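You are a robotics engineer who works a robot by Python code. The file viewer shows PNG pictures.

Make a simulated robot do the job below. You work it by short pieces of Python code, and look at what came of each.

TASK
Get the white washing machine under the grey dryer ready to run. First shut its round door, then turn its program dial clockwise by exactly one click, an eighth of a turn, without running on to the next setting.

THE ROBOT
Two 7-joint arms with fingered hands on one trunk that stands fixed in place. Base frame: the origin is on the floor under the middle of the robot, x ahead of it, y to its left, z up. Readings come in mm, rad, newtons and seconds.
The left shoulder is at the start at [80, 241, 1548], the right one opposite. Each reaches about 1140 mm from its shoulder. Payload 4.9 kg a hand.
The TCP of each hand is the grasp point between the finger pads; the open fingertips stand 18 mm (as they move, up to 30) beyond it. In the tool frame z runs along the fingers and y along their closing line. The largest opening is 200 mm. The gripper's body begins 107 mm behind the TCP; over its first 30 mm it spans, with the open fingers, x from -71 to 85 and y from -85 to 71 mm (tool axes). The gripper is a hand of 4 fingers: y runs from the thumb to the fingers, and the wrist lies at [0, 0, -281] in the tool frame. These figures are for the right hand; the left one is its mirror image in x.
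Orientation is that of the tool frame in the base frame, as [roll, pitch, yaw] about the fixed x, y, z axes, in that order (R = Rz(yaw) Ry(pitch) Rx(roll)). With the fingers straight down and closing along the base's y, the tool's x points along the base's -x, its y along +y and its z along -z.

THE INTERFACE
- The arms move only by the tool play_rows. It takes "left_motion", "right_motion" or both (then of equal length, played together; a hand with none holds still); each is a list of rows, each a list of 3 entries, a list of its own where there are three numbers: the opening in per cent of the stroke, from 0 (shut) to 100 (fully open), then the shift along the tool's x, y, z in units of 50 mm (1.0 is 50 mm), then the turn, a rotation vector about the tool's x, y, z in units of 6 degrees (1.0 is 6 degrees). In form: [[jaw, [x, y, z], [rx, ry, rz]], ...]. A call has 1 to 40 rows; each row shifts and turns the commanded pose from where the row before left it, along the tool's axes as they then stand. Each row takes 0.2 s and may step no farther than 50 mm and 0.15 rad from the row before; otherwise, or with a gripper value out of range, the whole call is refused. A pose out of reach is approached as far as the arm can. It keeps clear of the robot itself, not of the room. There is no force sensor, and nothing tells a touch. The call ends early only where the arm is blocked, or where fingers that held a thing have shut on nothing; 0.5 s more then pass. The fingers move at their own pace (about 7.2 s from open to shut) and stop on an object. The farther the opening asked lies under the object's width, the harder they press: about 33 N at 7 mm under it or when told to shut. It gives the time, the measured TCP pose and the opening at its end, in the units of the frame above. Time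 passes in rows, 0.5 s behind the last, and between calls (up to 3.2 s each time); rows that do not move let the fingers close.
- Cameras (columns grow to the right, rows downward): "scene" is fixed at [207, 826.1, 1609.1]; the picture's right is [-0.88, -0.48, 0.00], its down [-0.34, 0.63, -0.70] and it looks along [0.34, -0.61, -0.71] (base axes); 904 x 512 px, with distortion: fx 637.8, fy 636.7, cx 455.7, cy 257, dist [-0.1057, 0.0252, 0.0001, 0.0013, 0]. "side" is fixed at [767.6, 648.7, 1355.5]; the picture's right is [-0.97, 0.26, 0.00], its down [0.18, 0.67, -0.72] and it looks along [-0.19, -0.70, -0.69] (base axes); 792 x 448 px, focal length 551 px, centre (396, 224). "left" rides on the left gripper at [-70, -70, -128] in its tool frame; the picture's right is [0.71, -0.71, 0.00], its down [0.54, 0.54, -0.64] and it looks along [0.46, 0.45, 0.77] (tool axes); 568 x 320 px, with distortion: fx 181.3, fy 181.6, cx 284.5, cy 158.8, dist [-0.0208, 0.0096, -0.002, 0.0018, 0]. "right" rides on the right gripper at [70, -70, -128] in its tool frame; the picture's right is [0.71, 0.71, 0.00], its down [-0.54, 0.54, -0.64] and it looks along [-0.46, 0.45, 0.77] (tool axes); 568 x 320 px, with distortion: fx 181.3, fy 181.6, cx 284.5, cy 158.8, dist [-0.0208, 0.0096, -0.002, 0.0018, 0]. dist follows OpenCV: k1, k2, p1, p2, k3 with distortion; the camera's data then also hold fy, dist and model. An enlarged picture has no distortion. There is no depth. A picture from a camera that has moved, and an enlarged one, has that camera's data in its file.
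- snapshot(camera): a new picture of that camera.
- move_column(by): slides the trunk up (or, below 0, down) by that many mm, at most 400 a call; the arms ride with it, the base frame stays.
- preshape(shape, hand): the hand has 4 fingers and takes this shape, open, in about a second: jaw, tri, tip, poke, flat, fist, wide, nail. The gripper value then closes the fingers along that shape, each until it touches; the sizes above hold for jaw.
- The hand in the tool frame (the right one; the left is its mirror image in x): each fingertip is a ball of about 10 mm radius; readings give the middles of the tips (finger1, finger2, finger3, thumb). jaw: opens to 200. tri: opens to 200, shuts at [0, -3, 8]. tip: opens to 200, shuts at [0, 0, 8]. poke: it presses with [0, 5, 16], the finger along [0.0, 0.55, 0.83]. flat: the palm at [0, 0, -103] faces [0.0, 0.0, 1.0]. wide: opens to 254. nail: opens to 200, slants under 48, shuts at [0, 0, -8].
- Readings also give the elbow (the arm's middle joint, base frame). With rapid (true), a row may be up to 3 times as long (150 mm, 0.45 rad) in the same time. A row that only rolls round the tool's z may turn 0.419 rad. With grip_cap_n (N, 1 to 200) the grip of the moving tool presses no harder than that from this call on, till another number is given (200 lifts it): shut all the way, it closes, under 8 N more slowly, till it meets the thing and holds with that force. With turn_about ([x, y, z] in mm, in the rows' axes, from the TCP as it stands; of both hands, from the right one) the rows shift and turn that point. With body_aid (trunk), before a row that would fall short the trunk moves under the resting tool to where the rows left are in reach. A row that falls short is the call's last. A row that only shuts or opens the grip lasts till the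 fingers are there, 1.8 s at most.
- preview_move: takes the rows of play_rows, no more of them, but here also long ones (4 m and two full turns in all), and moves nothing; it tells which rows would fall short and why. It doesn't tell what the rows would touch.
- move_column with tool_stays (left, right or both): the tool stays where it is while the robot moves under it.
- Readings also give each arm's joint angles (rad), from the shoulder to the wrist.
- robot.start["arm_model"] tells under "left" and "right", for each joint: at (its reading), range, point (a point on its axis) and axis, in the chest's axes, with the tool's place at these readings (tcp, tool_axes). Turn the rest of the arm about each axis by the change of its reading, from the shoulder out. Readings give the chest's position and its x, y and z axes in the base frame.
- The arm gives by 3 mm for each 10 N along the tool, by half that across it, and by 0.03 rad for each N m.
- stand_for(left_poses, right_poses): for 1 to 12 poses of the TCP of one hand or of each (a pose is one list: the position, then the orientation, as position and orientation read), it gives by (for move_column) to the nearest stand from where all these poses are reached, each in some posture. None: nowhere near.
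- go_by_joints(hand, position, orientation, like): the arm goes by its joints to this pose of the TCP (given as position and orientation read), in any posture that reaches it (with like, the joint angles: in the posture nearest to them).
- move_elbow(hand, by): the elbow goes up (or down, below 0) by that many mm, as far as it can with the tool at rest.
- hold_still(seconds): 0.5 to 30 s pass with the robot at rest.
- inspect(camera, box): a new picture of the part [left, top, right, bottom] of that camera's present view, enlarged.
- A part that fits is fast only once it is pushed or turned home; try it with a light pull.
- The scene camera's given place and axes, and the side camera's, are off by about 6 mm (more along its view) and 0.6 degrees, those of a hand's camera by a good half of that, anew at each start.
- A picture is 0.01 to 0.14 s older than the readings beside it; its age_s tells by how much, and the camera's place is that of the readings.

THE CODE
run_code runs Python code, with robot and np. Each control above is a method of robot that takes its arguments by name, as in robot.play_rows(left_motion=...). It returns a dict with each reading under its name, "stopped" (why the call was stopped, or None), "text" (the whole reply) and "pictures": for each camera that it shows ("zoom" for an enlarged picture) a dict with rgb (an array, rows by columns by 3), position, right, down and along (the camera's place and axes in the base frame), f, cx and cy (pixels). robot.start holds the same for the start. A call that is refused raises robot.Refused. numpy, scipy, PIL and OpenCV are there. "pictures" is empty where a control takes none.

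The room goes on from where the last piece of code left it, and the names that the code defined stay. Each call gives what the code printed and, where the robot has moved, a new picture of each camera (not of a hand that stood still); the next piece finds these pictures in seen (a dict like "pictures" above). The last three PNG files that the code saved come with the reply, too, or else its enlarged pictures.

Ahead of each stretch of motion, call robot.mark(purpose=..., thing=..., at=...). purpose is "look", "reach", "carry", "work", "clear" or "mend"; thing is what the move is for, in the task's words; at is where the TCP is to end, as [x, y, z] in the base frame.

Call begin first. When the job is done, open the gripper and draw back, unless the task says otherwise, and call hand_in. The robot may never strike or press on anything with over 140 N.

Request:
begin()

```text
The code runs in /workdir/runs/start0.
time: 0.0
left_position: [492.3, 320.5, 946.4]
left_orientation: [-3.141, -0.001, 3.141]
left_gripper_width: 200.0
left_shape: jaw
left_fingertips: [[-110.0, 0.5, 8.2], [0.0, 109.6, 8.4], [109.8, -0.4, 8.1], [0.0, -110.0, 8.2]]
left_joint angles: [0.136, -0.044, 0.056, 2.033, 0.003, -1.986, 1.381]
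left_elbow: [100.7, 249.0, 1098.8]
right_position: [622.2, -147.3, 954.7]
right_orientation: [-3.141, -0.001, 3.14]
right_gripper_width: 200.1
right_shape: jaw
right_fingertips: [[109.3, 0.4, 8.1], [0.4, 109.3, 7.7], [-109.1, 0.7, 7.5], [-0.2, -110.4, 8.3]]
right_joint angles: [0.033, 0.25, -0.246, 1.702, 0.065, -1.941, -1.342]
right_elbow: [232.4, -235.0, 1123.7]
trunk travel left (down, up): [-566.0, 274.0]
chest position: [4.3, 0.8, 1547.4]
chest axes: [[1.0, 0.0, -0.0031], [0.0, 1.0, -0.0004], [0.0031, 0.0004, 1.0]]
at 0 s; pictures: scene, right, left, side
```

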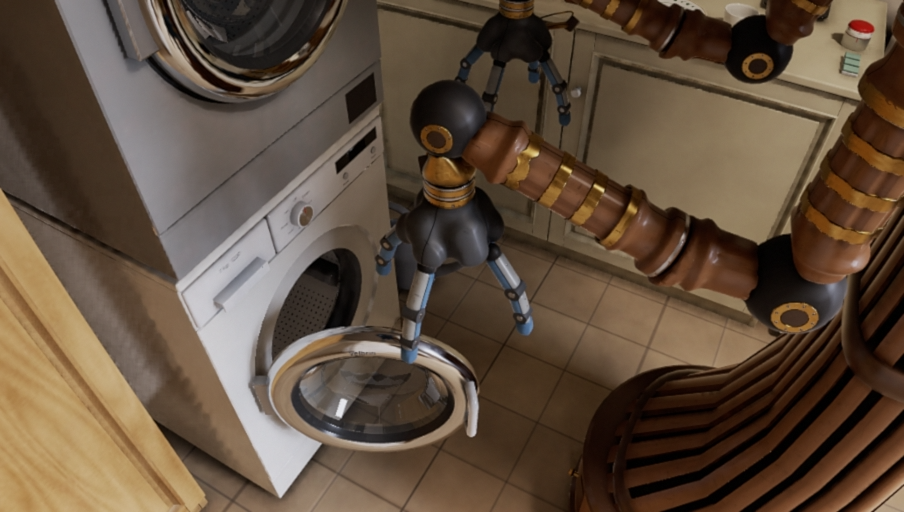

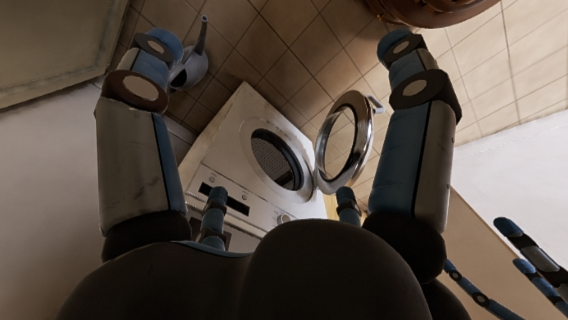

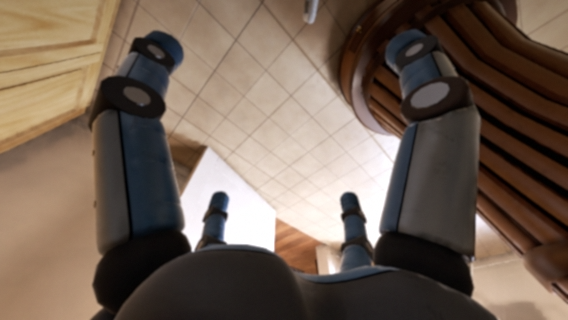

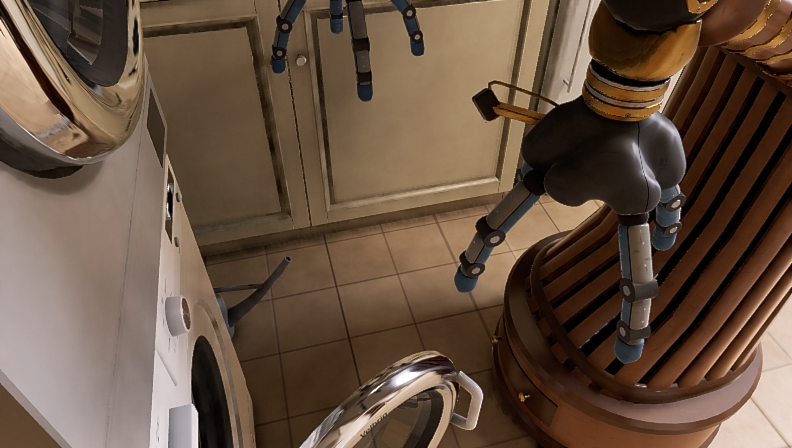

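```python
import numpy as np, cv2, json
from PIL import Image
S=robot.start
print(S.keys())
for k,v in S['pictures'].items():
    print(k,{a:(b if a!='rgb' else b.shape) for a,b in v.items()})
print(json.dumps(S['arm_model'],default=str))
z1=robot.inspect(camera='scene',box=[200,130,420,300])
z2=robot.inspect(camera='scene',box=[230,290,510,480])
z3=robot.inspect(camera='side',box=[130,260,280,380])
for z in (z1,z2,z3):
    print({a:(b if a!='rgb' else b.shape) for a,b in z['pictures']['zoom'].items()})
```

```text
dict_keys(['stopped', 'text', 'time', 'left_position', 'left_orientation', 'left_gripper_width', 'left_shape', 'left_fingertips', 'left_joint angles', 'left_elbow', 'right_position', 'right_orientation', 'right_gripper_width', 'right_shape', 'right_fingertips', 'right_joint angles', 'right_elbow', 'trunk travel left (down, up)', 'chest position', 'chest axes', 'pictures', 'arm_model'])
scene {'position': array([ 207. ,  826.1, 1609.1]), 'right': array([-0.8766, -0.4811,  0.    ]), 'down': array([-0.3438,  0.6264, -0.6995]), 'along': array([ 0.3366, -0.6133, -0.7146]), 'f': 637.8, 'cx': 455.7, 'cy': 257.0, 'fy': 636.7, 'dist': array([-1.057e-01,  2.520e-02,  1.000e-04,  1.300e-03,  0.000e+00]), 'model': 'radial', 'age_s': 0.023, 'rgb': (512, 904, 3)}
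right {'position': array([ 553.3, -216.1, 1082.1]), 'right': array([-7.074e-01,  7.069e-01,  3.000e-04]), 'down': array([0.543 , 0.5431, 0.6405]), 'along': array([ 0.4525,  0.4532, -0.768 ]), 'f': 181.3, 'cx': 284.5, 'cy': 158.8, 'fy': 181.6, 'dist': array([-0.0208,  0.0096, -0.002 ,  0.0018,  0.    ]), 'model': 'radial', 'age_s': 0.022, 'rgb': (320, 568, 3)}
left {'position': array([ 560.6,  251.1, 1072.8]), 'right': array([-0.7072, -0.707 ,  0.0009]), 'down': array([-0.5409,  0.5419,  0.6434]), 'along': array([-0.4553,  0.4546, -0.7656]), 'f': 181.3, 'cx': 284.5, 'cy': 158.8, 'fy': 181.6, 'dist': array([-0.0208,  0.0096, -0.002 ,  0.0018,  0.    ]), 'model': 'radial', 'age_s': 0.022, 'rgb': (320, 568, 3)}
side {'position': array([ 767.6,  648.7, 1355.5]), 'right': array([-0.9655,  0.2603,  0.    ]), 'down': array([ 0.1802,  0.6685, -0.7216]), 'along': array([-0.1878, -0.6967, -0.6923]), 'f': 550.8, 'cx': 396.0, 'cy': 224.0, 'age_s': 0.022, 'rgb': (448, 792, 3)}
{"left": {"at": [0.13544, -0.04363, 0.05603, 2.03261, 0.00367, -1.98671, 1.3809], "range": [[-1.8675, 1.8675], [-1.15192, 2.16421], [-2.56563, 2.56563], [0.03491, 2.56563], [-2.86234, 2.86234], [-2.00713, 2.00713], [-3.00197, 3.00197]], "point": [[74.8, 240.3, 110.8], [75.1, 240.3, 0.5], [69.8, 239.6, -133.6], [97.8, 245.8, -448.0], [232.8, 271.9, -431.8], [484.3, 320.4, -317.0], [484.7, 320.4, -387.0]], "axis": [[-0.0031, -0.0004, 1.0], [0.1351, -0.9908, 0.0], [0.0401, 0.0055, 0.9992], [0.1904, -0.9817, -0.0022], [-0.896, -0.1728, -0.409], [0.1889, -0.982, 0.0011], [-0.0056, 0.0, 1.0]], "slides": [false, false, false, false, false, false, false], "tcp": [485.9, 320.4, -597.7], "tool_axes": [[-1.0, -0.0001, -0.0056], [-0.0001, 1.0, -0.0001], [0.0056, 0.0, -1.0]]}, "right": {"at": [0.03386, 0.24958, -0.24609, 1.70187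, 0.06405, -1.94133, -1.34233], "range": [[-1.8675, 1.8675], [-1.15192, 2.16421], [-2.56563, 2.56563], [0.03491, 2.56563], [-2.86234, 2.86234], [-2.00713, 2.00713], [-3.00197, 3.00197]], "point": [[74.8, -241.6, 110.6], [75.1, -241.5, 0.3], [108.7, -242.6, -129.6], [226.1, -236.3, -422.7], [361.2, -207.7, -412.6], [615.5, -148.5, -309.6], [615.8, -148.5, -379.6]], "axis": [[0.0031, 0.0004, -1.0], [-0.0338, -0.9994, -0.0005], [0.2499, -0.008, -0.9682], [0.203, -0.9773, 0.0605], [0.906, 0.2109, 0.3671], [0.2263, -0.974, 0.001], [0.0053, 0.0003, -1.0]], "slides": [false, false, false, false, false, false, false], "tcp": [617.0, -148.4, -590.3], "tool_axes": [[-1.0, 0.0002, -0.0053], [0.0002, 1.0, 0.0003], [0.0053, 0.0003, -1.0]]}}
{'position': array([ 207. ,  826.1, 1609.1]), 'right': array([-0.8766, -0.4811,  0.    ]), 'down': array([-0.3438,  0.6264, -0.6995]), 'along': array([ 0.3366, -0.6133, -0.7146]), 'f': 1880.4, 'cx': 890.3, 'cy': 383.4, 'age_s': 0.023, 'rgb': (513, 904, 3)}
{'position': array([ 207. ,  826.1, 1609.1]), 'right': array([-0.8766, -0.4811,  0.    ]), 'down': array([-0.3438,  0.6264, -0.6995]), 'along': array([ 0.3366, -0.6133, -0.7146]), 'f': 1665.3, 'cx': 683.3, 'cy': -86.5, 'age_s': 0.023, 'rgb': (513, 904, 3)}
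{'position': array([ 767.6,  648.7, 1355.5]), 'right': array([-0.9655,  0.2603,  0.    ]), 'down': array([ 0.1802,  0.6685, -0.7216]), 'along': array([-0.1878, -0.6967, -0.6923]), 'f': 2056.3, 'cx': 1109.1, 'cy': -134.4, 'age_s': 0.022, 'rgb': (448, 792, 3)}
at 0 s; pictures: 002_zoom.png, 003_zoom.png, 004_zoom.png
```

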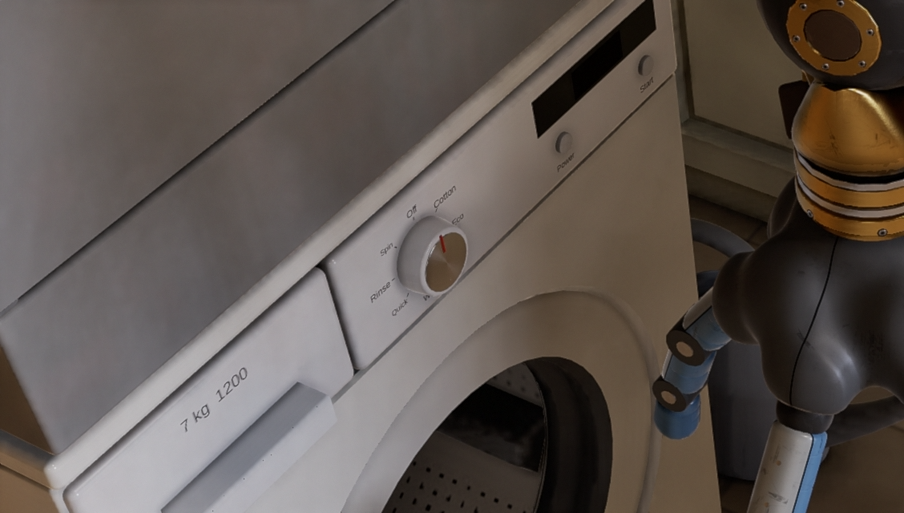

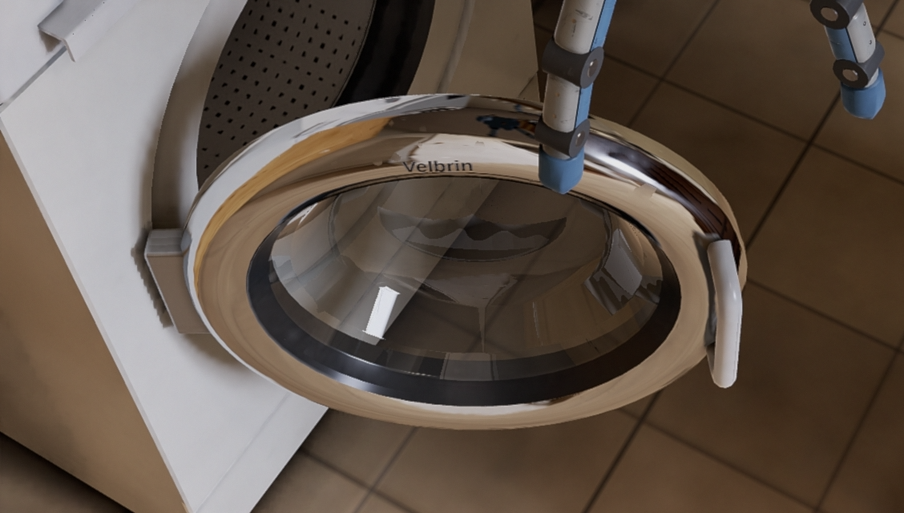

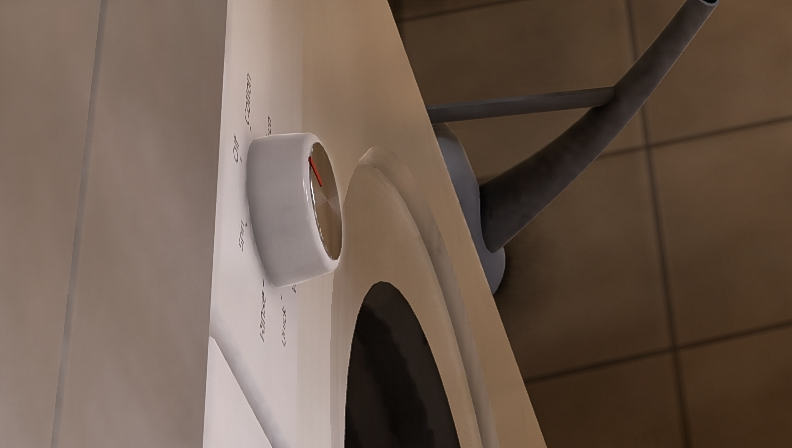

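```python
def ray(c,u,v):
    fx=c['f'];fy=c.get('fy',fx)
    if c.get('dist') is not None:
        K=np.array([[fx,0,c['cx']],[0,fy,c['cy']],[0,0,1]])
        p=cv2.undistortPointsIter(np.array([[[u,v]]],float),K,np.array(c['dist']),None,None,(3,100,1e-9))[0,0] if hasattr(cv2,'undistortPointsIter') else cv2.undistortPoints(np.array([[[u,v]]],float),K,np.array(c['dist']))[0,0]
    else: p=[(u-c['cx'])/fx,(v-c['cy'])/fy]
    d=np.array(c['along'])+p[0]*np.array(c['right'])+p[1]*np.array(c['down'])
    return np.array(c['position'],float),d/np.linalg.norm(d)
def proj(c,P):
    P=np.atleast_2d(P).astype(float)-c['position']
    X=np.stack([P@c['right'],P@c['down'],P@c['along']],1)
    fx=c['f'];fy=c.get('fy',fx)
    K=np.array([[fx,0,c['cx']],[0,fy,c['cy']],[0,0,1]])
    d=np.array(c['dist']) if c.get('dist') is not None else np.zeros(5)
    return cv2.projectPoints(X,np.zeros(3),np.zeros(3),K,d)[0][:,0]
def tri(*obs):
    A=np.zeros((3,3));b=np.zeros(3);rs=[]
    for c,u,v in obs:
        o,d=ray(c,u,v);M=np.eye(3)-np.outer(d,d);A+=M;b+=M@o;rs.append((o,M))
    P=np.linalg.solve(A,b)
    return P.round(1),[round(float(np.linalg.norm(M@(P-o))),1) for o,M in rs]
def onplane(c,u,v,p0,n):
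    o,d=ray(c,u,v);n=np.array(n,float);return o+d*((np.array(p0)-o)@n)/(d@n)
def zoom(cam,box):
    return robot.inspect(camera=cam,box=box)['pictures']['zoom']
Z1,Z2,Z3=[z['pictures']['zoom'] for z in (z1,z2,z3)]
P0=S['pictures']
Za=zoom('scene',[255,185,355,245]);Zb=zoom('side',[290,330,510,448]);Zc=zoom('right',[170,70,400,240])
```

```text
at 0 s; pictures: 005_zoom.png, 006_zoom.png, 007_zoom.png
```

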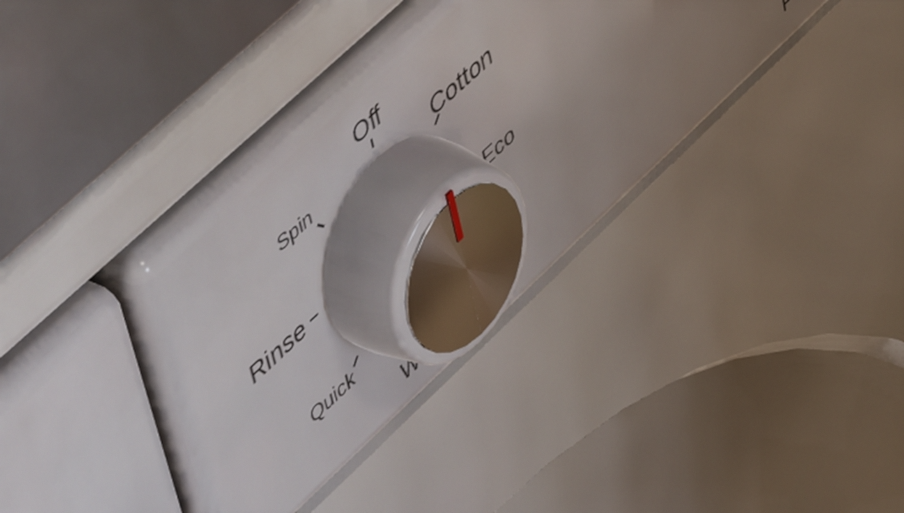

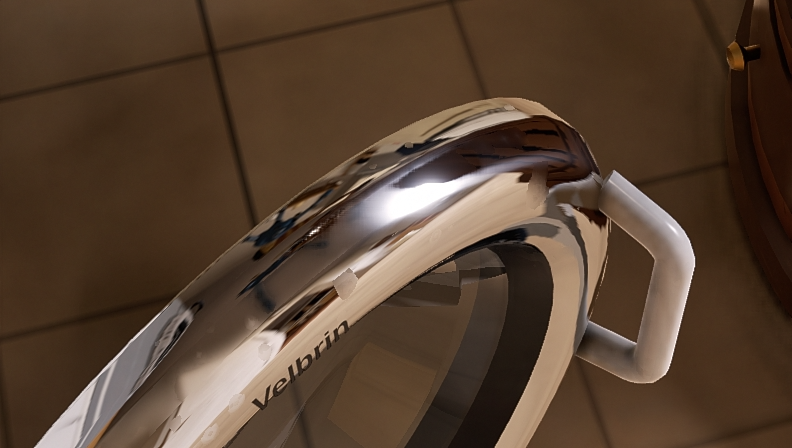

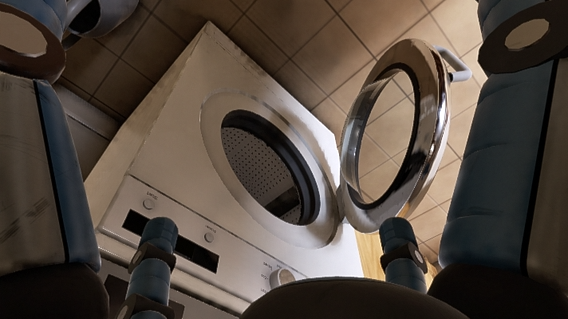

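```python
print('dial face',tri((Za,467,270),(Z3,328,203)))
print('mark top',tri((Za,450,192),(Z3,310,158)))
print('mark low',tri((Za,459,240),(Z3,321,185)))
print('Off tick',tri((Za,372,143),(Z3,241,159)))
print('Spin tick',tri((Za,321,226),(Z3,245,220)))
print('Rinse tick',tri((Za,314,316),(Z3,263,283)))
print('Quick tick',tri((Za,356,361),(Z3,282,300)))
print('Cotton tick',tri((Za,437,119),(Z3,250,128)))
print('start',tri((Z1,647,65),(Zc,149,203)))
print('power',tri((Z1,566,144),(Zc,210,237)))
print('corner floor L',tri((P0['scene'],280,497),(Zc,334,134)))
print('floor L',onplane(P0['scene'],280,497,[0,0,0],[0,0,1]), onplane(Zc,334,134,[0,0,0],[0,0,1]))
print('floor R',onplane(Zc,209,21,[0,0,0],[0,0,1]))
print('Velbrin V',tri((Z2,409,171),(Zb,263,409)))
print('Velbrin n',tri((Z2,472,171),(Zb,351,331)))
print('handle top bend',tri((Z2,729,290),(Zb,676,250)))
print('handle bottom bend',tri((Z2,724,378),(Zb,650,367)))
print('handle top root',tri((Z2,719,246),(Zb,608,190)))
Zd=zoom('side',[140,150,240,270]);Ze=zoom('scene',[230,350,330,430]);Zf=zoom('right',[295,75,405,205])
```

```text
dial face (array([920.2, 145.8, 763.2]), [1.4, 1.4])
mark top (array([919.9, 145.6, 788. ]), [1.0, 1.0])
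mark low (array([919.9, 146.2, 773.5]), [1.0, 1.0])
Off tick (array([941. , 145.9, 794.5]), [0.9, 0.9])
Spin tick (array([941.5, 166.2, 785.3]), [0.1, 0.1])
Rinse tick (array([941.5, 175.6, 763.4]), [1.1, 1.1])
Quick tick (array([941.3, 167. , 741.7]), [1.6, 1.6])
Cotton tick (array([941.2, 124.1, 785.4]), [0.9, 0.9])
start (array([ 928.1, -108.8,  758. ]), [3.5, 3.5])
power (array([928. ,  -3.1, 756.9]), [2.4, 2.4])
corner floor L (array([939.2, 442.6,   7. ]), [2.2, 2.2])
floor L [944.80331891 441.00433619   0.        ] [939.43660604 446.1492427    0.        ]
floor R [ 943.20945944 -151.1199378     0.        ]
Velbrin V (array([721.6, 302.4, 619. ]), [2.2, 2.2])
Velbrin n (array([681.3, 281. , 619.7]), [2.2, 2.2])
handle top bend (array([506.4, 215. , 495.5]), [6.7, 6.7])
handle bottom bend (array([506.2, 215. , 368. ]), [2.9, 2.9])
handle top root (array([529.5, 183.9, 502.4]), [3.2, 3.2])
at 0 s; pictures: 008_zoom.png, 009_zoom.png, 010_zoom.png
```

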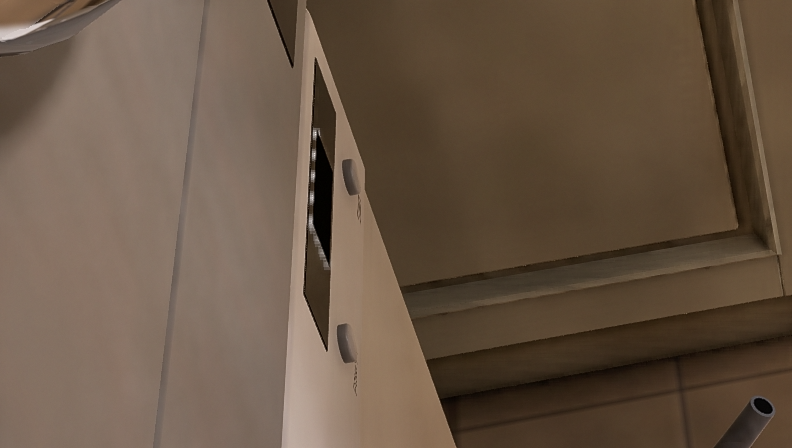

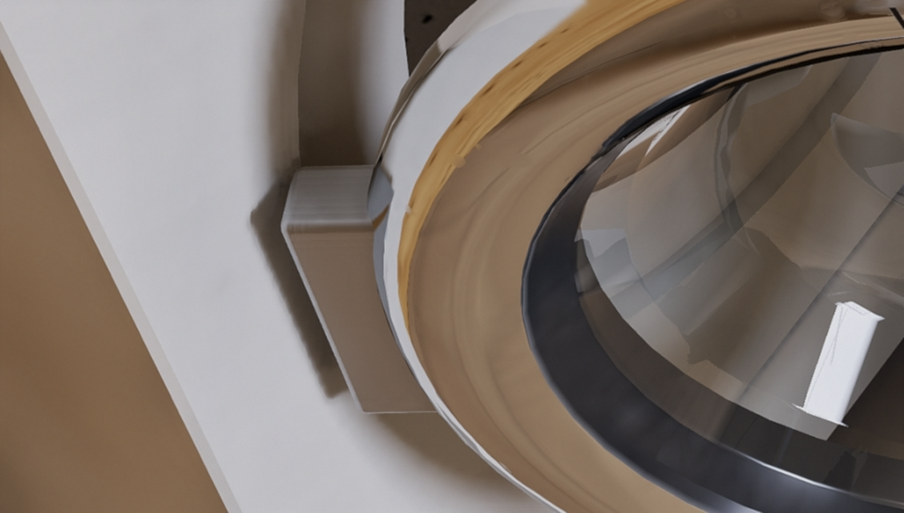

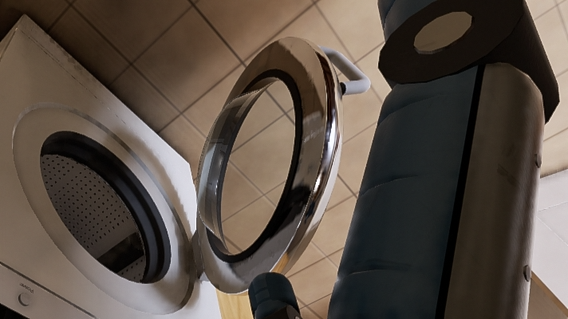

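```python
from scipy.optimize import least_squares
print('start',tri((Z1,647,65),(Zd,355,177)))
print('power',tri((Z1,566,144),(Zd,353,344)))
print('disp TL',tri((Z1,531,104),(Zd,304,294)),'BL',tri((Z1,538,138),(Zd,327,351)))
print('disp BR',tri((Z1,656,30),(Zd,336,112)))
# port opening on plane x=935
for u,v in [(600,390),(612,470),(540,357),(440,425)]:
    print(onplane(Z1,u,v,[933,0,0],[1,0,0]).round())
for u,v in [(41,150),(60,131),(130,170),(170,255),(150,283),(80,245)]:
    print(onplane(Zf,u,v,[933,0,0],[1,0,0]).round())
# door inner chrome edge
ptsA=[(247,280),(262,238),(300,206),(350,186),(420,175),(500,178),(620,206),(665,245),(681,300),(665,350),(620,384),(540,403),(460,405),(380,394),(310,366),(262,322)]
ptsB=[(225,446),(290,385),(350,332),(410,283),(470,246),(515,230),(545,250),(552,290),(541,350),(520,400),(497,446)]
def res(p):
    c=p[:3];a=p[3];r=p[4];n=np.array([np.cos(a),np.sin(a),0])
    out=[]
    for cam,pts in((Z2,ptsA),(Zb,ptsB)):
        th=np.linspace(0,2*np.pi,3000);e=np.array([-n[1],n[0],0])
        C=c+r*(np.outer(np.cos(th),e)+np.outer(np.sin(th),[0,0,1]));U=proj(cam,C)
        for u,v in pts:
            P=onplane(cam,u,v,c,n);s=np.sign(np.linalg.norm(P-c)-r)
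            out.append(s*np.min(np.hypot(U[:,0]-u,U[:,1]-v)))
    return out
r=least_squares(res,[700,290,435,np.radians(118),170],x_scale=[1,1,1,.005,1],diff_step=1e-3)
print(r.x,np.degrees(r.x[3]),np.round(r.fun,1))
c=r.x[:3];n=np.array([np.cos(r.x[3]),np.sin(r.x[3]),0])
for u,v in [(287,232),(297,170),(362,412),(372,222),(374,167)]:
    print((u,v),[onplane(Ze,u,v,[0,0,z],[0,0,1]).round() for z in (c[2]+50,c[2]+60,c[2]-50,c[2]-60)])
```

```text
start (array([ 937. , -117.3,  751.5]), [1.3, 1.3])
power (array([936.8, -11. , 749.4]), [1.0, 1.0])
disp TL (array([940.5,  14.4, 802. ]), [0.3, 0.3]) BL (array([940.9,  13.1, 770.1]), [0.9, 0.9])
disp BR (array([ 939.5, -136.9,  772.3]), [0.0, 0.0])
[933.  -2. 503.]
[933.  -1. 406.]
[933.  60. 595.]
[933. 174. 626.]
[933. -29. 458.]
[933.  -1. 364.]
[933. 185. 302.]
[933. 294. 480.]
[933. 229. 589.]
[933.  72. 609.]
[703.57630656 285.34125983 432.62241611   2.09926388 172.25072907] 120.27896030743591 [ 0.2  4.4  6.   5.5  3.9  2.4 10.1  7.1  1.4  6.6  7.   0.8 -2.5 -2.5
 -3.3 -4.3 -2.3 -6.8 -7.7 -4.9 -2.   2.1 -6.4 -6.3 -1.9 -1.   0.8]
(287, 232) [array([926., 394., 483.]), array([920., 398., 493.]), array([990., 356., 383.]), array([996., 352., 373.])]
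(297, 170) [array([940., 374., 483.]), array([933., 378., 493.]), array([1005.,  334.,  383.]), array([1011.,  330.,  373.])]
(362, 412) [array([859., 435., 483.]), array([853., 438., 493.]), array([917., 400., 383.]), array([923., 396., 373.])]
(372, 222) [array([904., 378., 483.]), array([898., 382., 493.]), array([966., 338., 383.]), array([972., 334., 373.])]
(374, 167) [array([918., 361., 483.]), array([911., 365., 493.]), array([981., 319., 383.]), array([987., 315., 373.])]
at 0 s; pictures: none, as the robot has not moved
```

```python
from scipy.spatial.transform import Rotation as Rot, Slerp
def RM(o): return Rot.from_euler('xyz',o).as_matrix()
def EU(R): return Rot.from_matrix(R).as_euler('xyz')
def tips(r,h): return np.array(r[h+'_position'])+np.array(r[h+'_fingertips'])@RM(r[h+'_orientation']).T
def Rtool(yaw,pitch,roll=0):
    R0=np.array([[0,0,1],[0,1,0],[-1,0,0.]])
    return Rot.from_euler('z',yaw,degrees=True).as_matrix()@Rot.from_euler('y',pitch,degrees=True).as_matrix()@R0@Rot.from_euler('z',roll,degrees=True).as_matrix()
H=np.array([918,378,0.]);ZC=437
def doorpt(a,L,d,z):
    a=np.radians(a);e=np.array([-np.sin(a),-np.cos(a),0]);n=np.array([-np.cos(a),np.sin(a),0])
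    return H+L*e+d*n+[0,0,z]
def overlay(c,sets,name,sc=1):
    im=cv2.resize(np.ascontiguousarray(c['rgb']),None,fx=sc,fy=sc,interpolation=cv2.INTER_CUBIC)
    for P,col,rad in sets:
        P=np.atleast_2d(P)
        for p,(u,v) in zip(P,proj(c,P)):
            rr=max(1,rad*c['f']*sc/((p-c['position'])@c['along']))
            if abs(u)<5000 and abs(v)<5000: cv2.circle(im,(int((u+.5)*sc*16-8),int((v+.5)*sc*16-8)),int(rr*16),col,1,cv2.LINE_AA,4)
    Image.fromarray(im).save(name)
def ring(a,r,d): return np.array([doorpt(a,232+r*np.cos(t),d,ZC+r*np.sin(t)) for t in np.linspace(0,2*np.pi,90)])
a0=61
sets=[(tips(S,'left'),(0,255,0),10),(tips(S,'right'),(0,255,0),10),(ring(a0,172,27),(255,0,0),0),(ring(a0,225,5),(255,255,0),0),(doorpt(a0,369,29,574),(0,255,255),10)]
overlay(zoom('scene',[220,220,560,470]),sets,'a.png');overlay(P0['side'],sets,'b.png',1.5);overlay(Zc,sets,'c.png',2)
for pitch in (20,30,35):
  for yawe in (-15,-25):
    poses=[list(doorpt(a,369,45,580))+list(EU(Rtool(y,pitch))) for a,y in ((68,-50),(30,-35),(-2,yawe))]
    poses+=[[915,146,763]+list(EU(Rtool(0,0,r))) for r in (-22,25)]
    print(pitch,yawe,robot.stand_for(left_poses=poses)['text'])
```

```text
20 -15 by: -500.0
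20 -25 by: -500.0
30 -15 by: -500.0
30 -25 by: -500.0
35 -15 by: -500.0
35 -25 by: -500.0
at 0 s; pictures: scene, side, a.png, b.png, c.png
```

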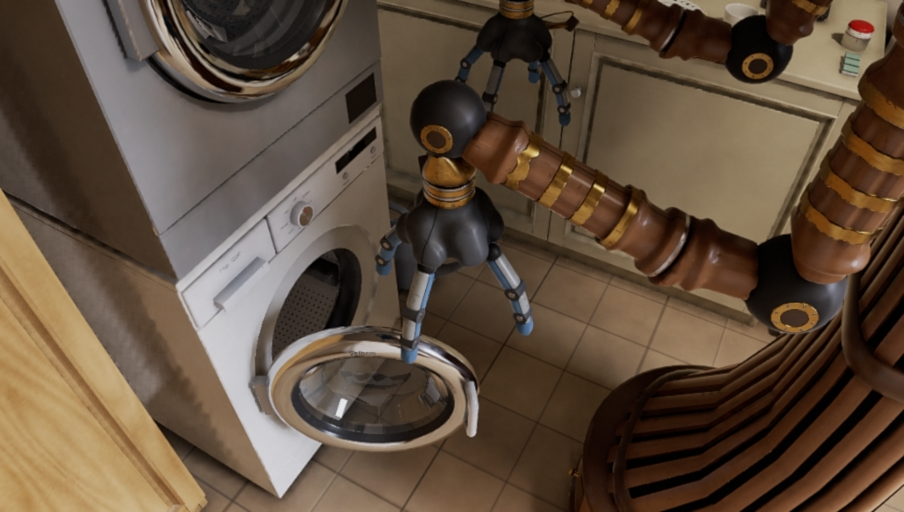

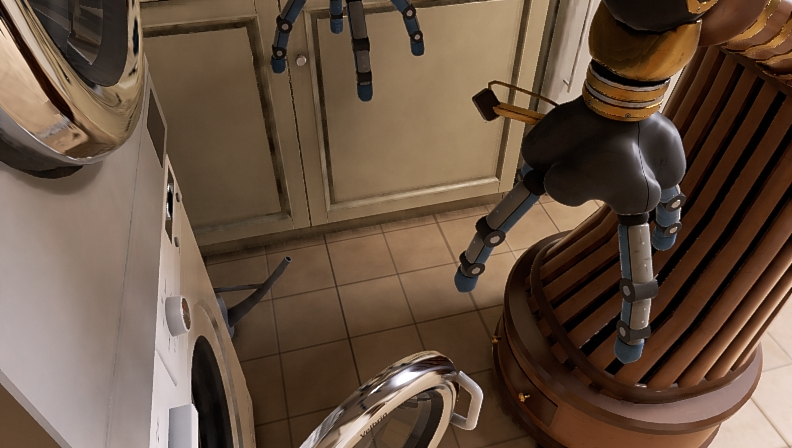

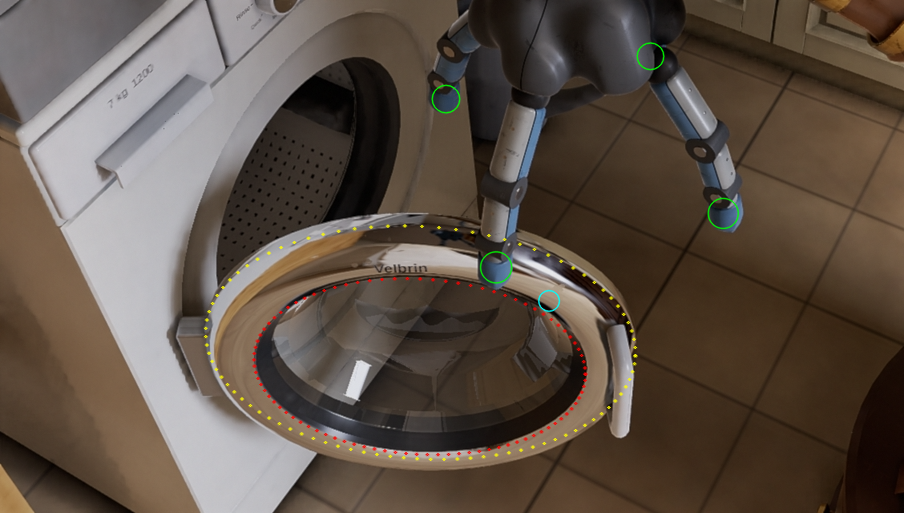

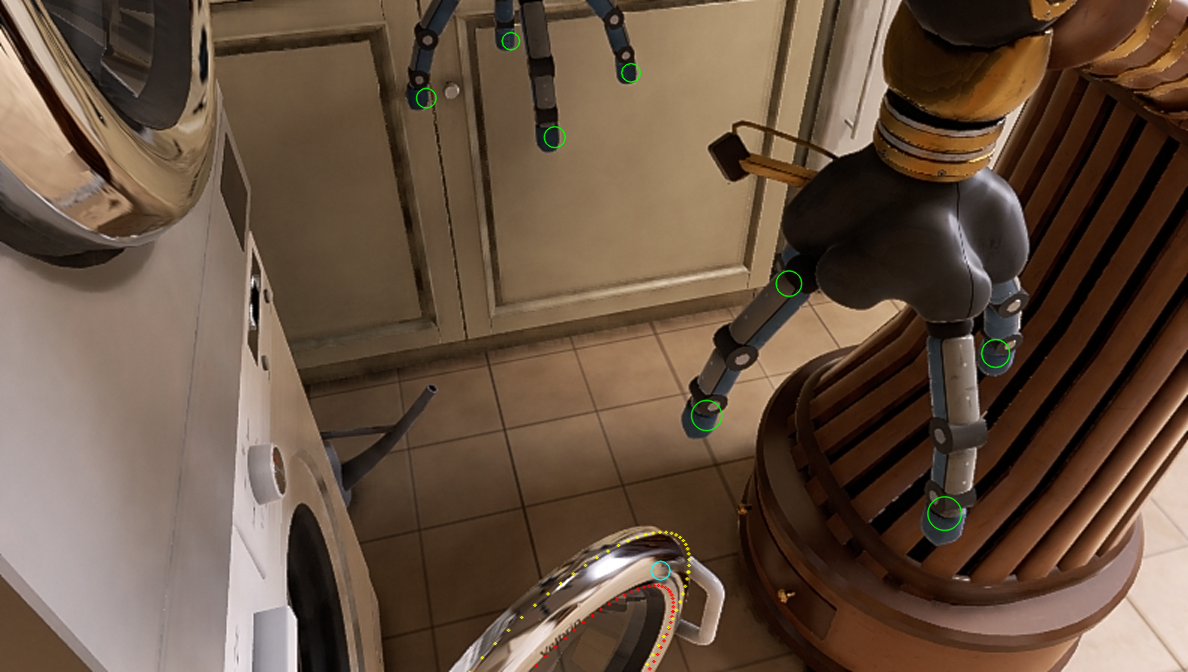

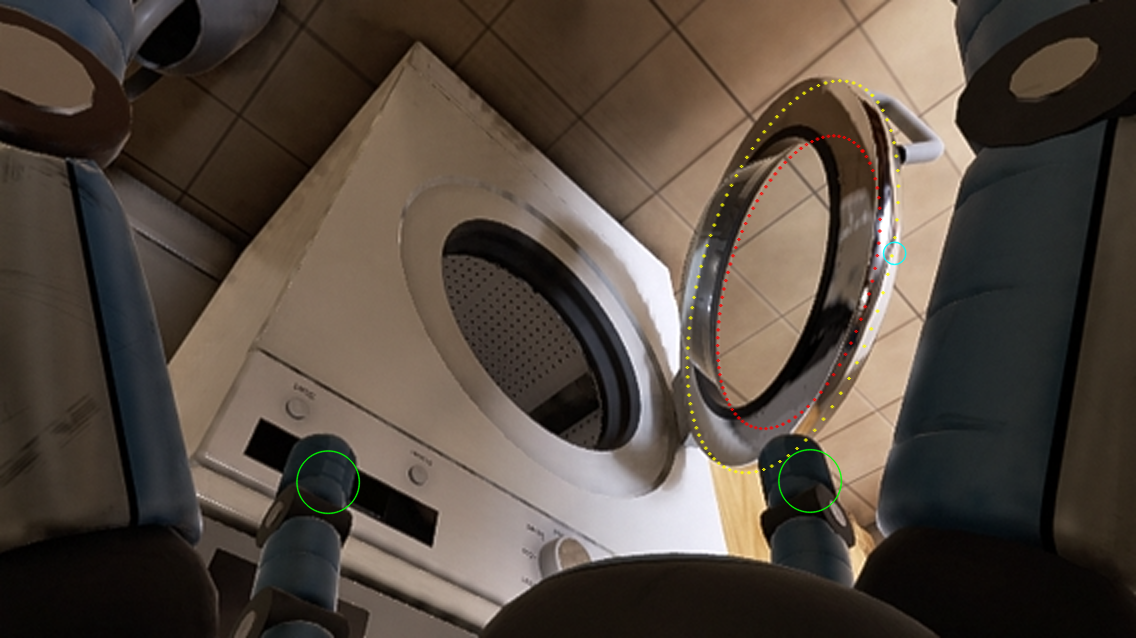

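```python
AM=S['arm_model']
def fk(h,q,chest):
    m=AM[h];T=np.eye(4);pts=[]
    for i in range(7):
        p=np.array(m['point'][i]);a=np.array(m['axis'][i]);a=a/np.linalg.norm(a)
        pts.append((T@np.r_[p,1])[:3])
        Ri=Rot.from_rotvec(a*(q[i]-m['at'][i])).as_matrix();Ti=np.eye(4);Ti[:3,:3]=Ri;Ti[:3,3]=p-Ri@p;T=T@Ti
    C=np.array(S['chest axes']).T
    tcp=(T@np.r_[m['tcp'],1])[:3];R=T[:3,:3]@np.array(m['tool_axes']).T
    return C@tcp+chest,C@R,np.array(pts)@C.T+chest
ch0=np.array(S['chest position']);q0=np.array(S['left_joint angles'])
print(fk('left',q0,ch0))
def ik(h,p,R,q,chest):
    rg=np.array(AM[h]['range'])
    def f(x):
        P,Rr,_=fk(h,x,chest);return np.r_[(P-p),300*Rot.from_matrix(Rr.T@R).as_rotvec(),0.3*(x-q)]
    s=least_squares(f,np.clip(q,rg[:,0]+1e-3,rg[:,1]-1e-3),bounds=(rg[:,0],rg[:,1]))
    return s.x,np.linalg.norm(s.fun[:6])
for by in (-250,-300,-400):
  print(by);q=q0
  for nm,p,R in [('pre',doorpt(68,369,45,580),Rtool(-45,35)),('mid',doorpt(30,369,45,580),Rtool(-35,35)),('end',doorpt(-2,369,45,580),Rtool(-22,33)),('dial0',np.array([915,146,763]),Rtool(0,0,-22)),('dial1',np.array([915,146,763]),Rtool(0,0,25))]:
    q,e=ik('left',p,R,q,ch0+[0,0,by]);pts=fk('left',q,ch0+[0,0,by])[2]
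    print(' ',nm,p.round(),q.round(2),round(e,1),'elbow',pts[3].round(),'wrist',pts[5].round())
    if by==-250: print('    ',robot.stand_for(left_poses=[list(map(float,p))+list(EU(R))])['text'])
```

```text
(array([488.30602729, 321.36438762, 948.06605218]), array([[-1.00001519e+00, -1.00189322e-03,  3.09757540e-03],
       [-1.00177950e-03,  9.99999554e-01,  3.60761825e-04],
       [-3.09793526e-03,  2.58212824e-04, -1.00001570e+00]]), array([[  79.44348   ,  241.14432   , 1657.872     ],
       [  79.40157471,  241.10017653, 1547.57107   ],
       [  73.63713585,  240.33660571, 1413.48992227],
       [ 100.54404115,  246.40897603, 1098.99044934],
       [ 235.58017034,  272.58654461, 1114.76432835],
       [ 487.40845784,  321.2630972 , 1228.77053013],
       [ 487.63328812,  321.28835696, 1158.76941094]]))
-250
  pre [559. 281. 580.] [ 0.35 -0.15  0.18  1.55  1.01 -1.27  0.01] 0.0 elbow [ 52. 239. 849.] wrist [396. 444. 741.]
     by: -300.0
  mid [695.  81. 580.] [ 0.08 -0.03 -0.14  1.44  0.75 -0.67  0.6 ] 0.0 elbow [106. 238. 849.] wrist [506. 213. 741.]
     by: -300.0
  end [886.   8. 580.] [-0.28  0.45  0.07  0.77  0.5  -0.27  0.97] 0.0 elbow [304. 180. 913.] wrist [668.  96. 733.]
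     by: -500.0
  dial0 [915 146 763] [-0.24  0.28  0.1   1.1   0.65  0.24  1.29] 0.0 elbow [241. 206. 880.] wrist [634. 146. 763.]
     by: -400.0
  dial1 [915 146 763] [-0.38  0.29  0.31  1.1   0.41  0.21  0.64] 0.0 elbow [239. 190. 881.] wrist [634. 146. 763.]
     by: -400.0
-300
  pre [559. 281. 580.] [ 0.34 -0.17  0.19  1.7   0.98 -1.34  0.11] 0.0 elbow [ 42. 236. 800.] wrist [396. 444. 741.]
  mid [695.  81. 580.] [ 0.09 -0.06 -0.14  1.59  0.66 -0.77  0.71] 0.0 elbow [ 96. 237. 799.] wrist [506. 213. 741.]
  end [886.   8. 580.] [-0.25  0.39  0.01  1.    0.3  -0.41  1.21] 0.0 elbow [281. 191. 849.] wrist [668.  96. 733.]
  dial0 [915 146 763] [-0.57  0.29  0.55  1.27  0.56  0.08  1.25] 0.0 elbow [226. 173. 828.] wrist [634. 146. 763.]
  dial1 [915 146 763] [-0.64  0.3   0.65  1.27  0.17  0.07  0.78] 0.0 elbow [225. 163. 830.] wrist [634. 146. 763.]
-400
  pre [559. 281. 580.] [ 0.33 -0.18  0.2   1.94  0.96 -1.48  0.31] 0.0 elbow [ 40. 236. 700.] wrist [396. 444. 741.]
  mid [695.  81. 580.] [ 0.07 -0.06 -0.13  1.83  0.54 -0.97  0.9 ] 0.0 elbow [ 94. 237. 699.] wrist [506. 213. 741.]
  end [886.   8. 580.] [-0.18  0.35 -0.08  1.3   0.19 -0.67  1.38] 0.0 elbow [267. 203. 741.] wrist [668.  96. 733.]
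  dial0 [915 146 763] [-0.77  0.32  0.78  1.52 -0.09 -0.17  1.82] 0.0 elbow [221. 146. 732.] wrist [634. 146. 763.]
  dial1 [915 146 763] [-0.61  0.28  0.56  1.52 -0.37 -0.19  1.35] 0.0 elbow [222. 169. 728.] wrist [634. 146. 763.]
at 0 s; pictures: scene, side
```

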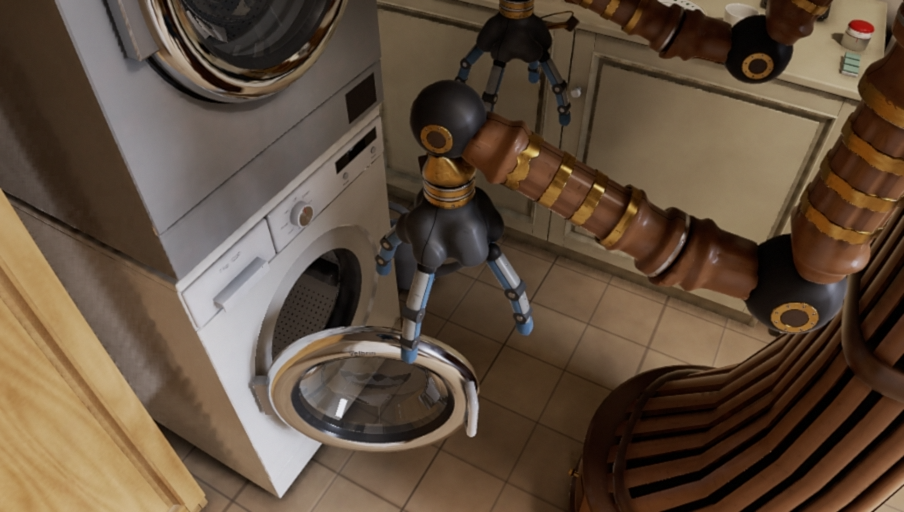

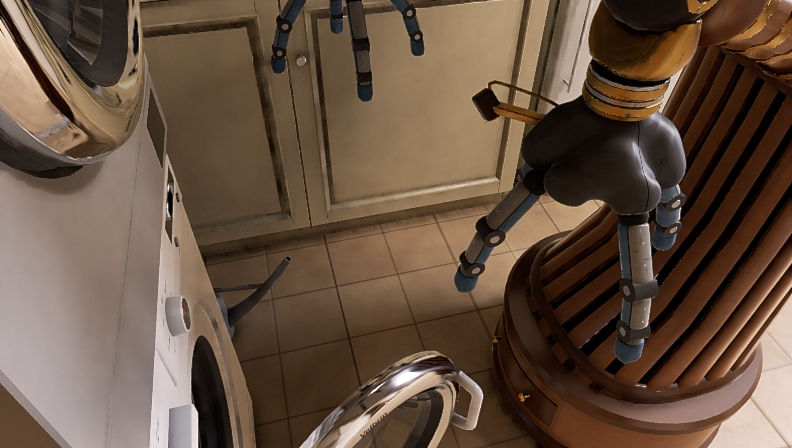

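```python
cmd={'p':np.array(S['left_position'],float),'R':RM(S['left_orientation'])}
def mkrows(poses,jaw,p=None,R=None):
    p=cmd['p'] if p is None else p;R=cmd['R'] if R is None else R;rows=[]
    for i,(P,Q) in enumerate(poses):
        j=jaw[i] if hasattr(jaw,'__len__') else jaw
        rows.append([float(j),(R.T@(P-p)/50).tolist(),(np.degrees(Rot.from_matrix(R.T@Q).as_rotvec())/6).tolist()]);p,R=P,Q
    return rows
def ease(n):
    t=np.arange(1,n+1)/n;return 0.35*t+0.65*(3*t**2-2*t**3)
def line(p0,R0,p1,R1,n):
    sl=Slerp([0,1],Rot.from_matrix([R0,R1]))
    return [(p0+(p1-p0)*s,sl(min(1,s)).as_matrix()) for s in ease(n)]
def rep(r):
    print('stopped',r['stopped'],'t',r['time'],'pos',r['left_position'],'err',(np.array(r['left_position'])-cmd['p']).round(1),'rot err',np.degrees(Rot.from_matrix(cmd['R'].T@RM(r['left_orientation'])).as_rotvec()).round(2),'w',r['left_gripper_width'])
    print(' tips',r['left_fingertips'],'q',r['left_joint angles'],'chest',r.get('chest position'),'right',r.get('right_position'))
def play(poses,jaw,**kw):
    global last
    last=robot.play_rows(left_motion=mkrows(poses,jaw),**kw);cmd['p'],cmd['R']=poses[-1];rep(last);return last
LC,ZP=362,582
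DZ=-290
pre=doorpt(72,LC,45,ZP);Rpre=Rtool(-48,33,-35)
path=line(cmd['p'],cmd['R'],pre-[0,0,DZ],Rpre,18)
pv=robot.preview_move(left_motion=mkrows(path,0));print(pv['text'],pre)
print(max(np.linalg.norm(r[2]) for r in mkrows(path,0))*6)
```

```text
every row is in reach
left fingertips at the last pose, as now bent (base frame): [[643.0, 310.0, 944.0], [607.0, 390.0, 816.0], [483.0, 299.0, 793.0], [519.0, 218.0, 921.0]] [559.81177635 308.93339127 582.        ]
4.282593350219956
at 0 s; pictures: scene, side
```

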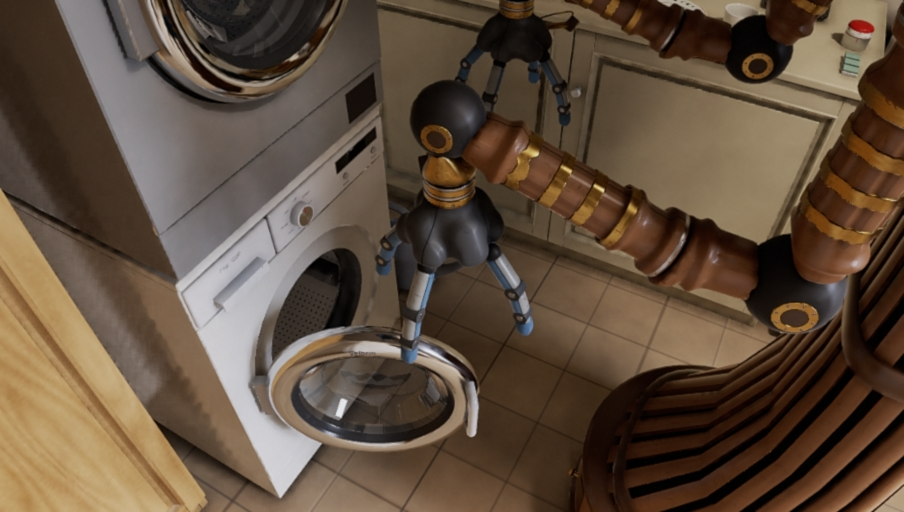

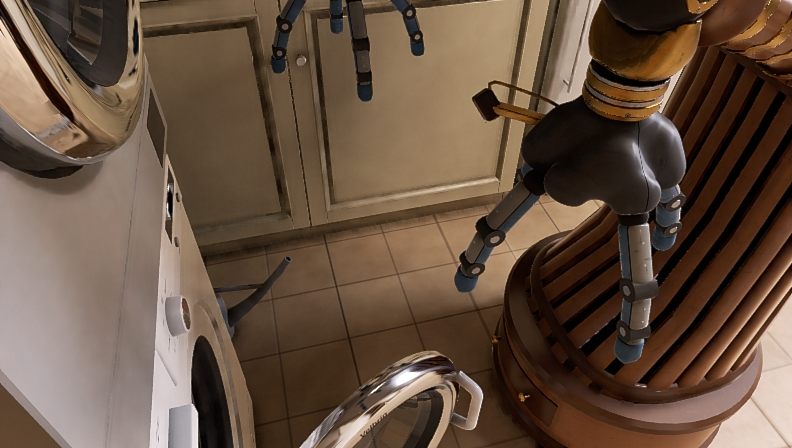

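```python
robot.mark(purpose='reach',thing='round door of the washing machine',at=pre.round().tolist())
r=play(path,0)
if r['stopped'] is None and r['left_gripper_width']<125:
    r=robot.move_column(by=DZ);cmd['p']=cmd['p']+[0,0,DZ];rep(r);last=r
    print(r['text'])
```

```text
stopped None t 4.8 pos [558.4, 308.6, 872.4] err [-1.4 -0.3  0.4] rot err [-0.11  0.05  0.03] w 71.2
 tips [[-44.7, 0.4, 8.0], [-0.6, 44.6, 8.0], [44.9, -0.5, 8.6], [0.7, -46.5, 8.4]] q [0.354, -0.115, 0.26, 1.607, 1.028, -1.429, 0.611] chest [4.0, 1.2, 1547.4] right [622.3, -147.2, 955.0]
stopped None t 9.3 pos [558.2, 309.1, 582.1] err [-1.6  0.2  0.1] rot err [0.   0.05 0.03] w 0.0
 tips [[-10.7, -1.4, 9.8], [0.7, 10.7, 9.6], [11.0, -1.2, 9.9], [0.2, -12.3, 8.7]] q [0.347, -0.113, 0.267, 1.607, 1.03, -1.429, 0.613] chest [3.5, 0.1, 1258.2] right [622.3, -149.0, 664.1]
time: 9.3
left_position: [558.2, 309.1, 582.1]
left_orientation: [-2.419, 0.757, -3.071]
left_gripper_width: 0.0
left_shape: jaw
left_fingertips: [[-10.7, -1.4, 9.8], [0.7, 10.7, 9.6], [11.0, -1.2, 9.9], [0.2, -12.3, 8.7]]
left_joint angles: [0.347, -0.113, 0.267, 1.607, 1.03, -1.429, 0.613]
left_elbow: [63.6, 246.9, 809.4]
right_position: [622.3, -149.0, 664.1]
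right_orientation: [-3.14, -0.001, 3.14]
right_gripper_width: 200.1
right_shape: jaw
right_fingertips: [[109.3, 0.4, 8.1], [0.4, 109.3, 7.7], [-109.1, 0.7, 7.5], [-0.2, -110.4, 8.3]]
right_joint angles: [0.035, 0.251, -0.248, 1.7, 0.065, -1.943, -1.342]
right_elbow: [229.3, -236.6, 837.0]
trunk travel left (down, up): [-276.0, 564.0]
chest position: [3.5, 0.1, 1258.2]
chest axes: [[1.0, 0.0, -0.0029], [0.0, 1.0, -0.0006], [0.0029, 0.0006, 1.0]]
at 9 s; pictures: scene, right, left, side
```

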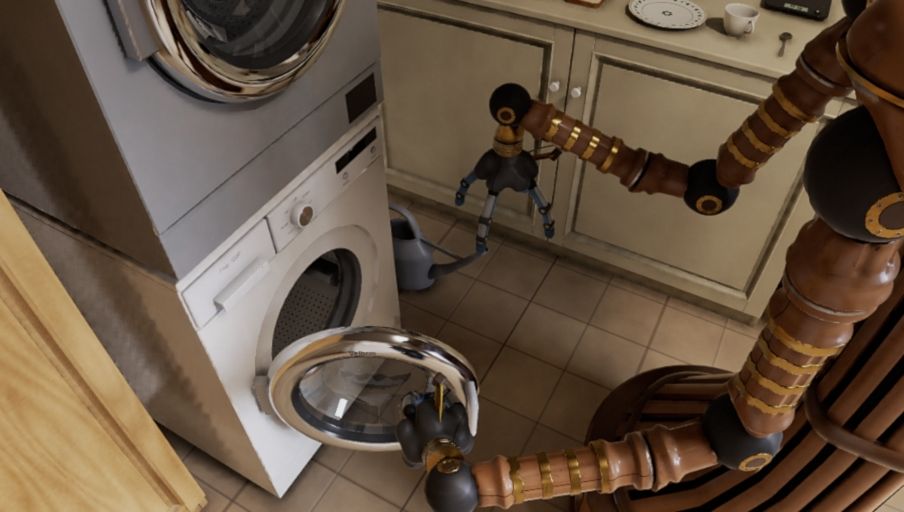

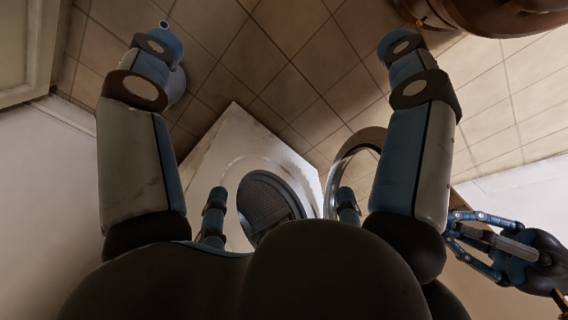

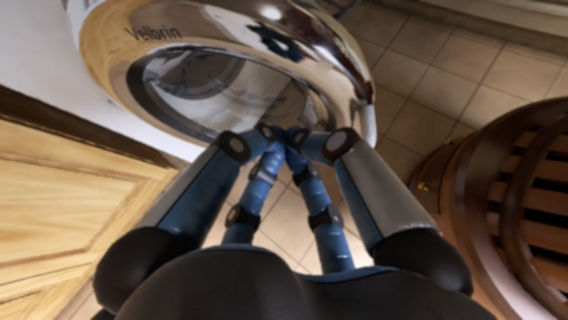

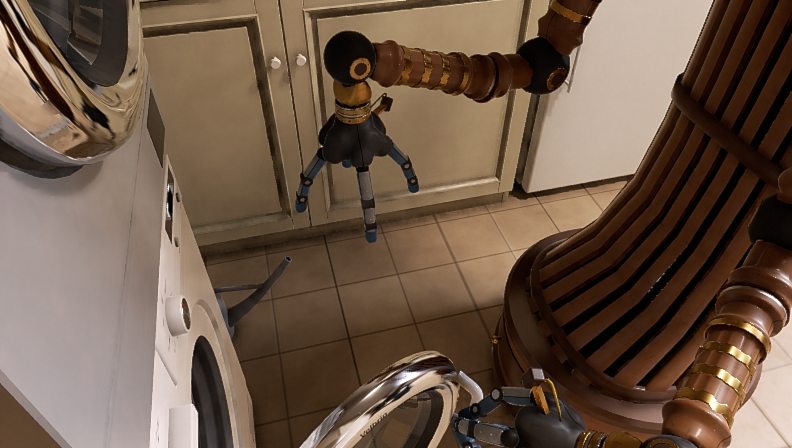

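```python
P1=dict(seen);r1=last
sets=[(tips(last,'left'),(0,255,0),10),(tips(last,'right'),(0,255,0),10),(ring(a0,172,27),(255,0,0),0),(ring(a0,230,5),(255,255,0),0),(doorpt(a0,369,29,574),(0,255,255),10)]
Zg=zoom('left',[60,0,400,190]);Zh=zoom('side',[340,335,540,448])
overlay(Zg,sets,'a.png',2);overlay(Zh,sets,'b.png',1.3);overlay(zoom('right',[180,90,400,255]),[],'c.png',2)
```

```text
at 9 s; pictures: a.png, b.png, c.png
```

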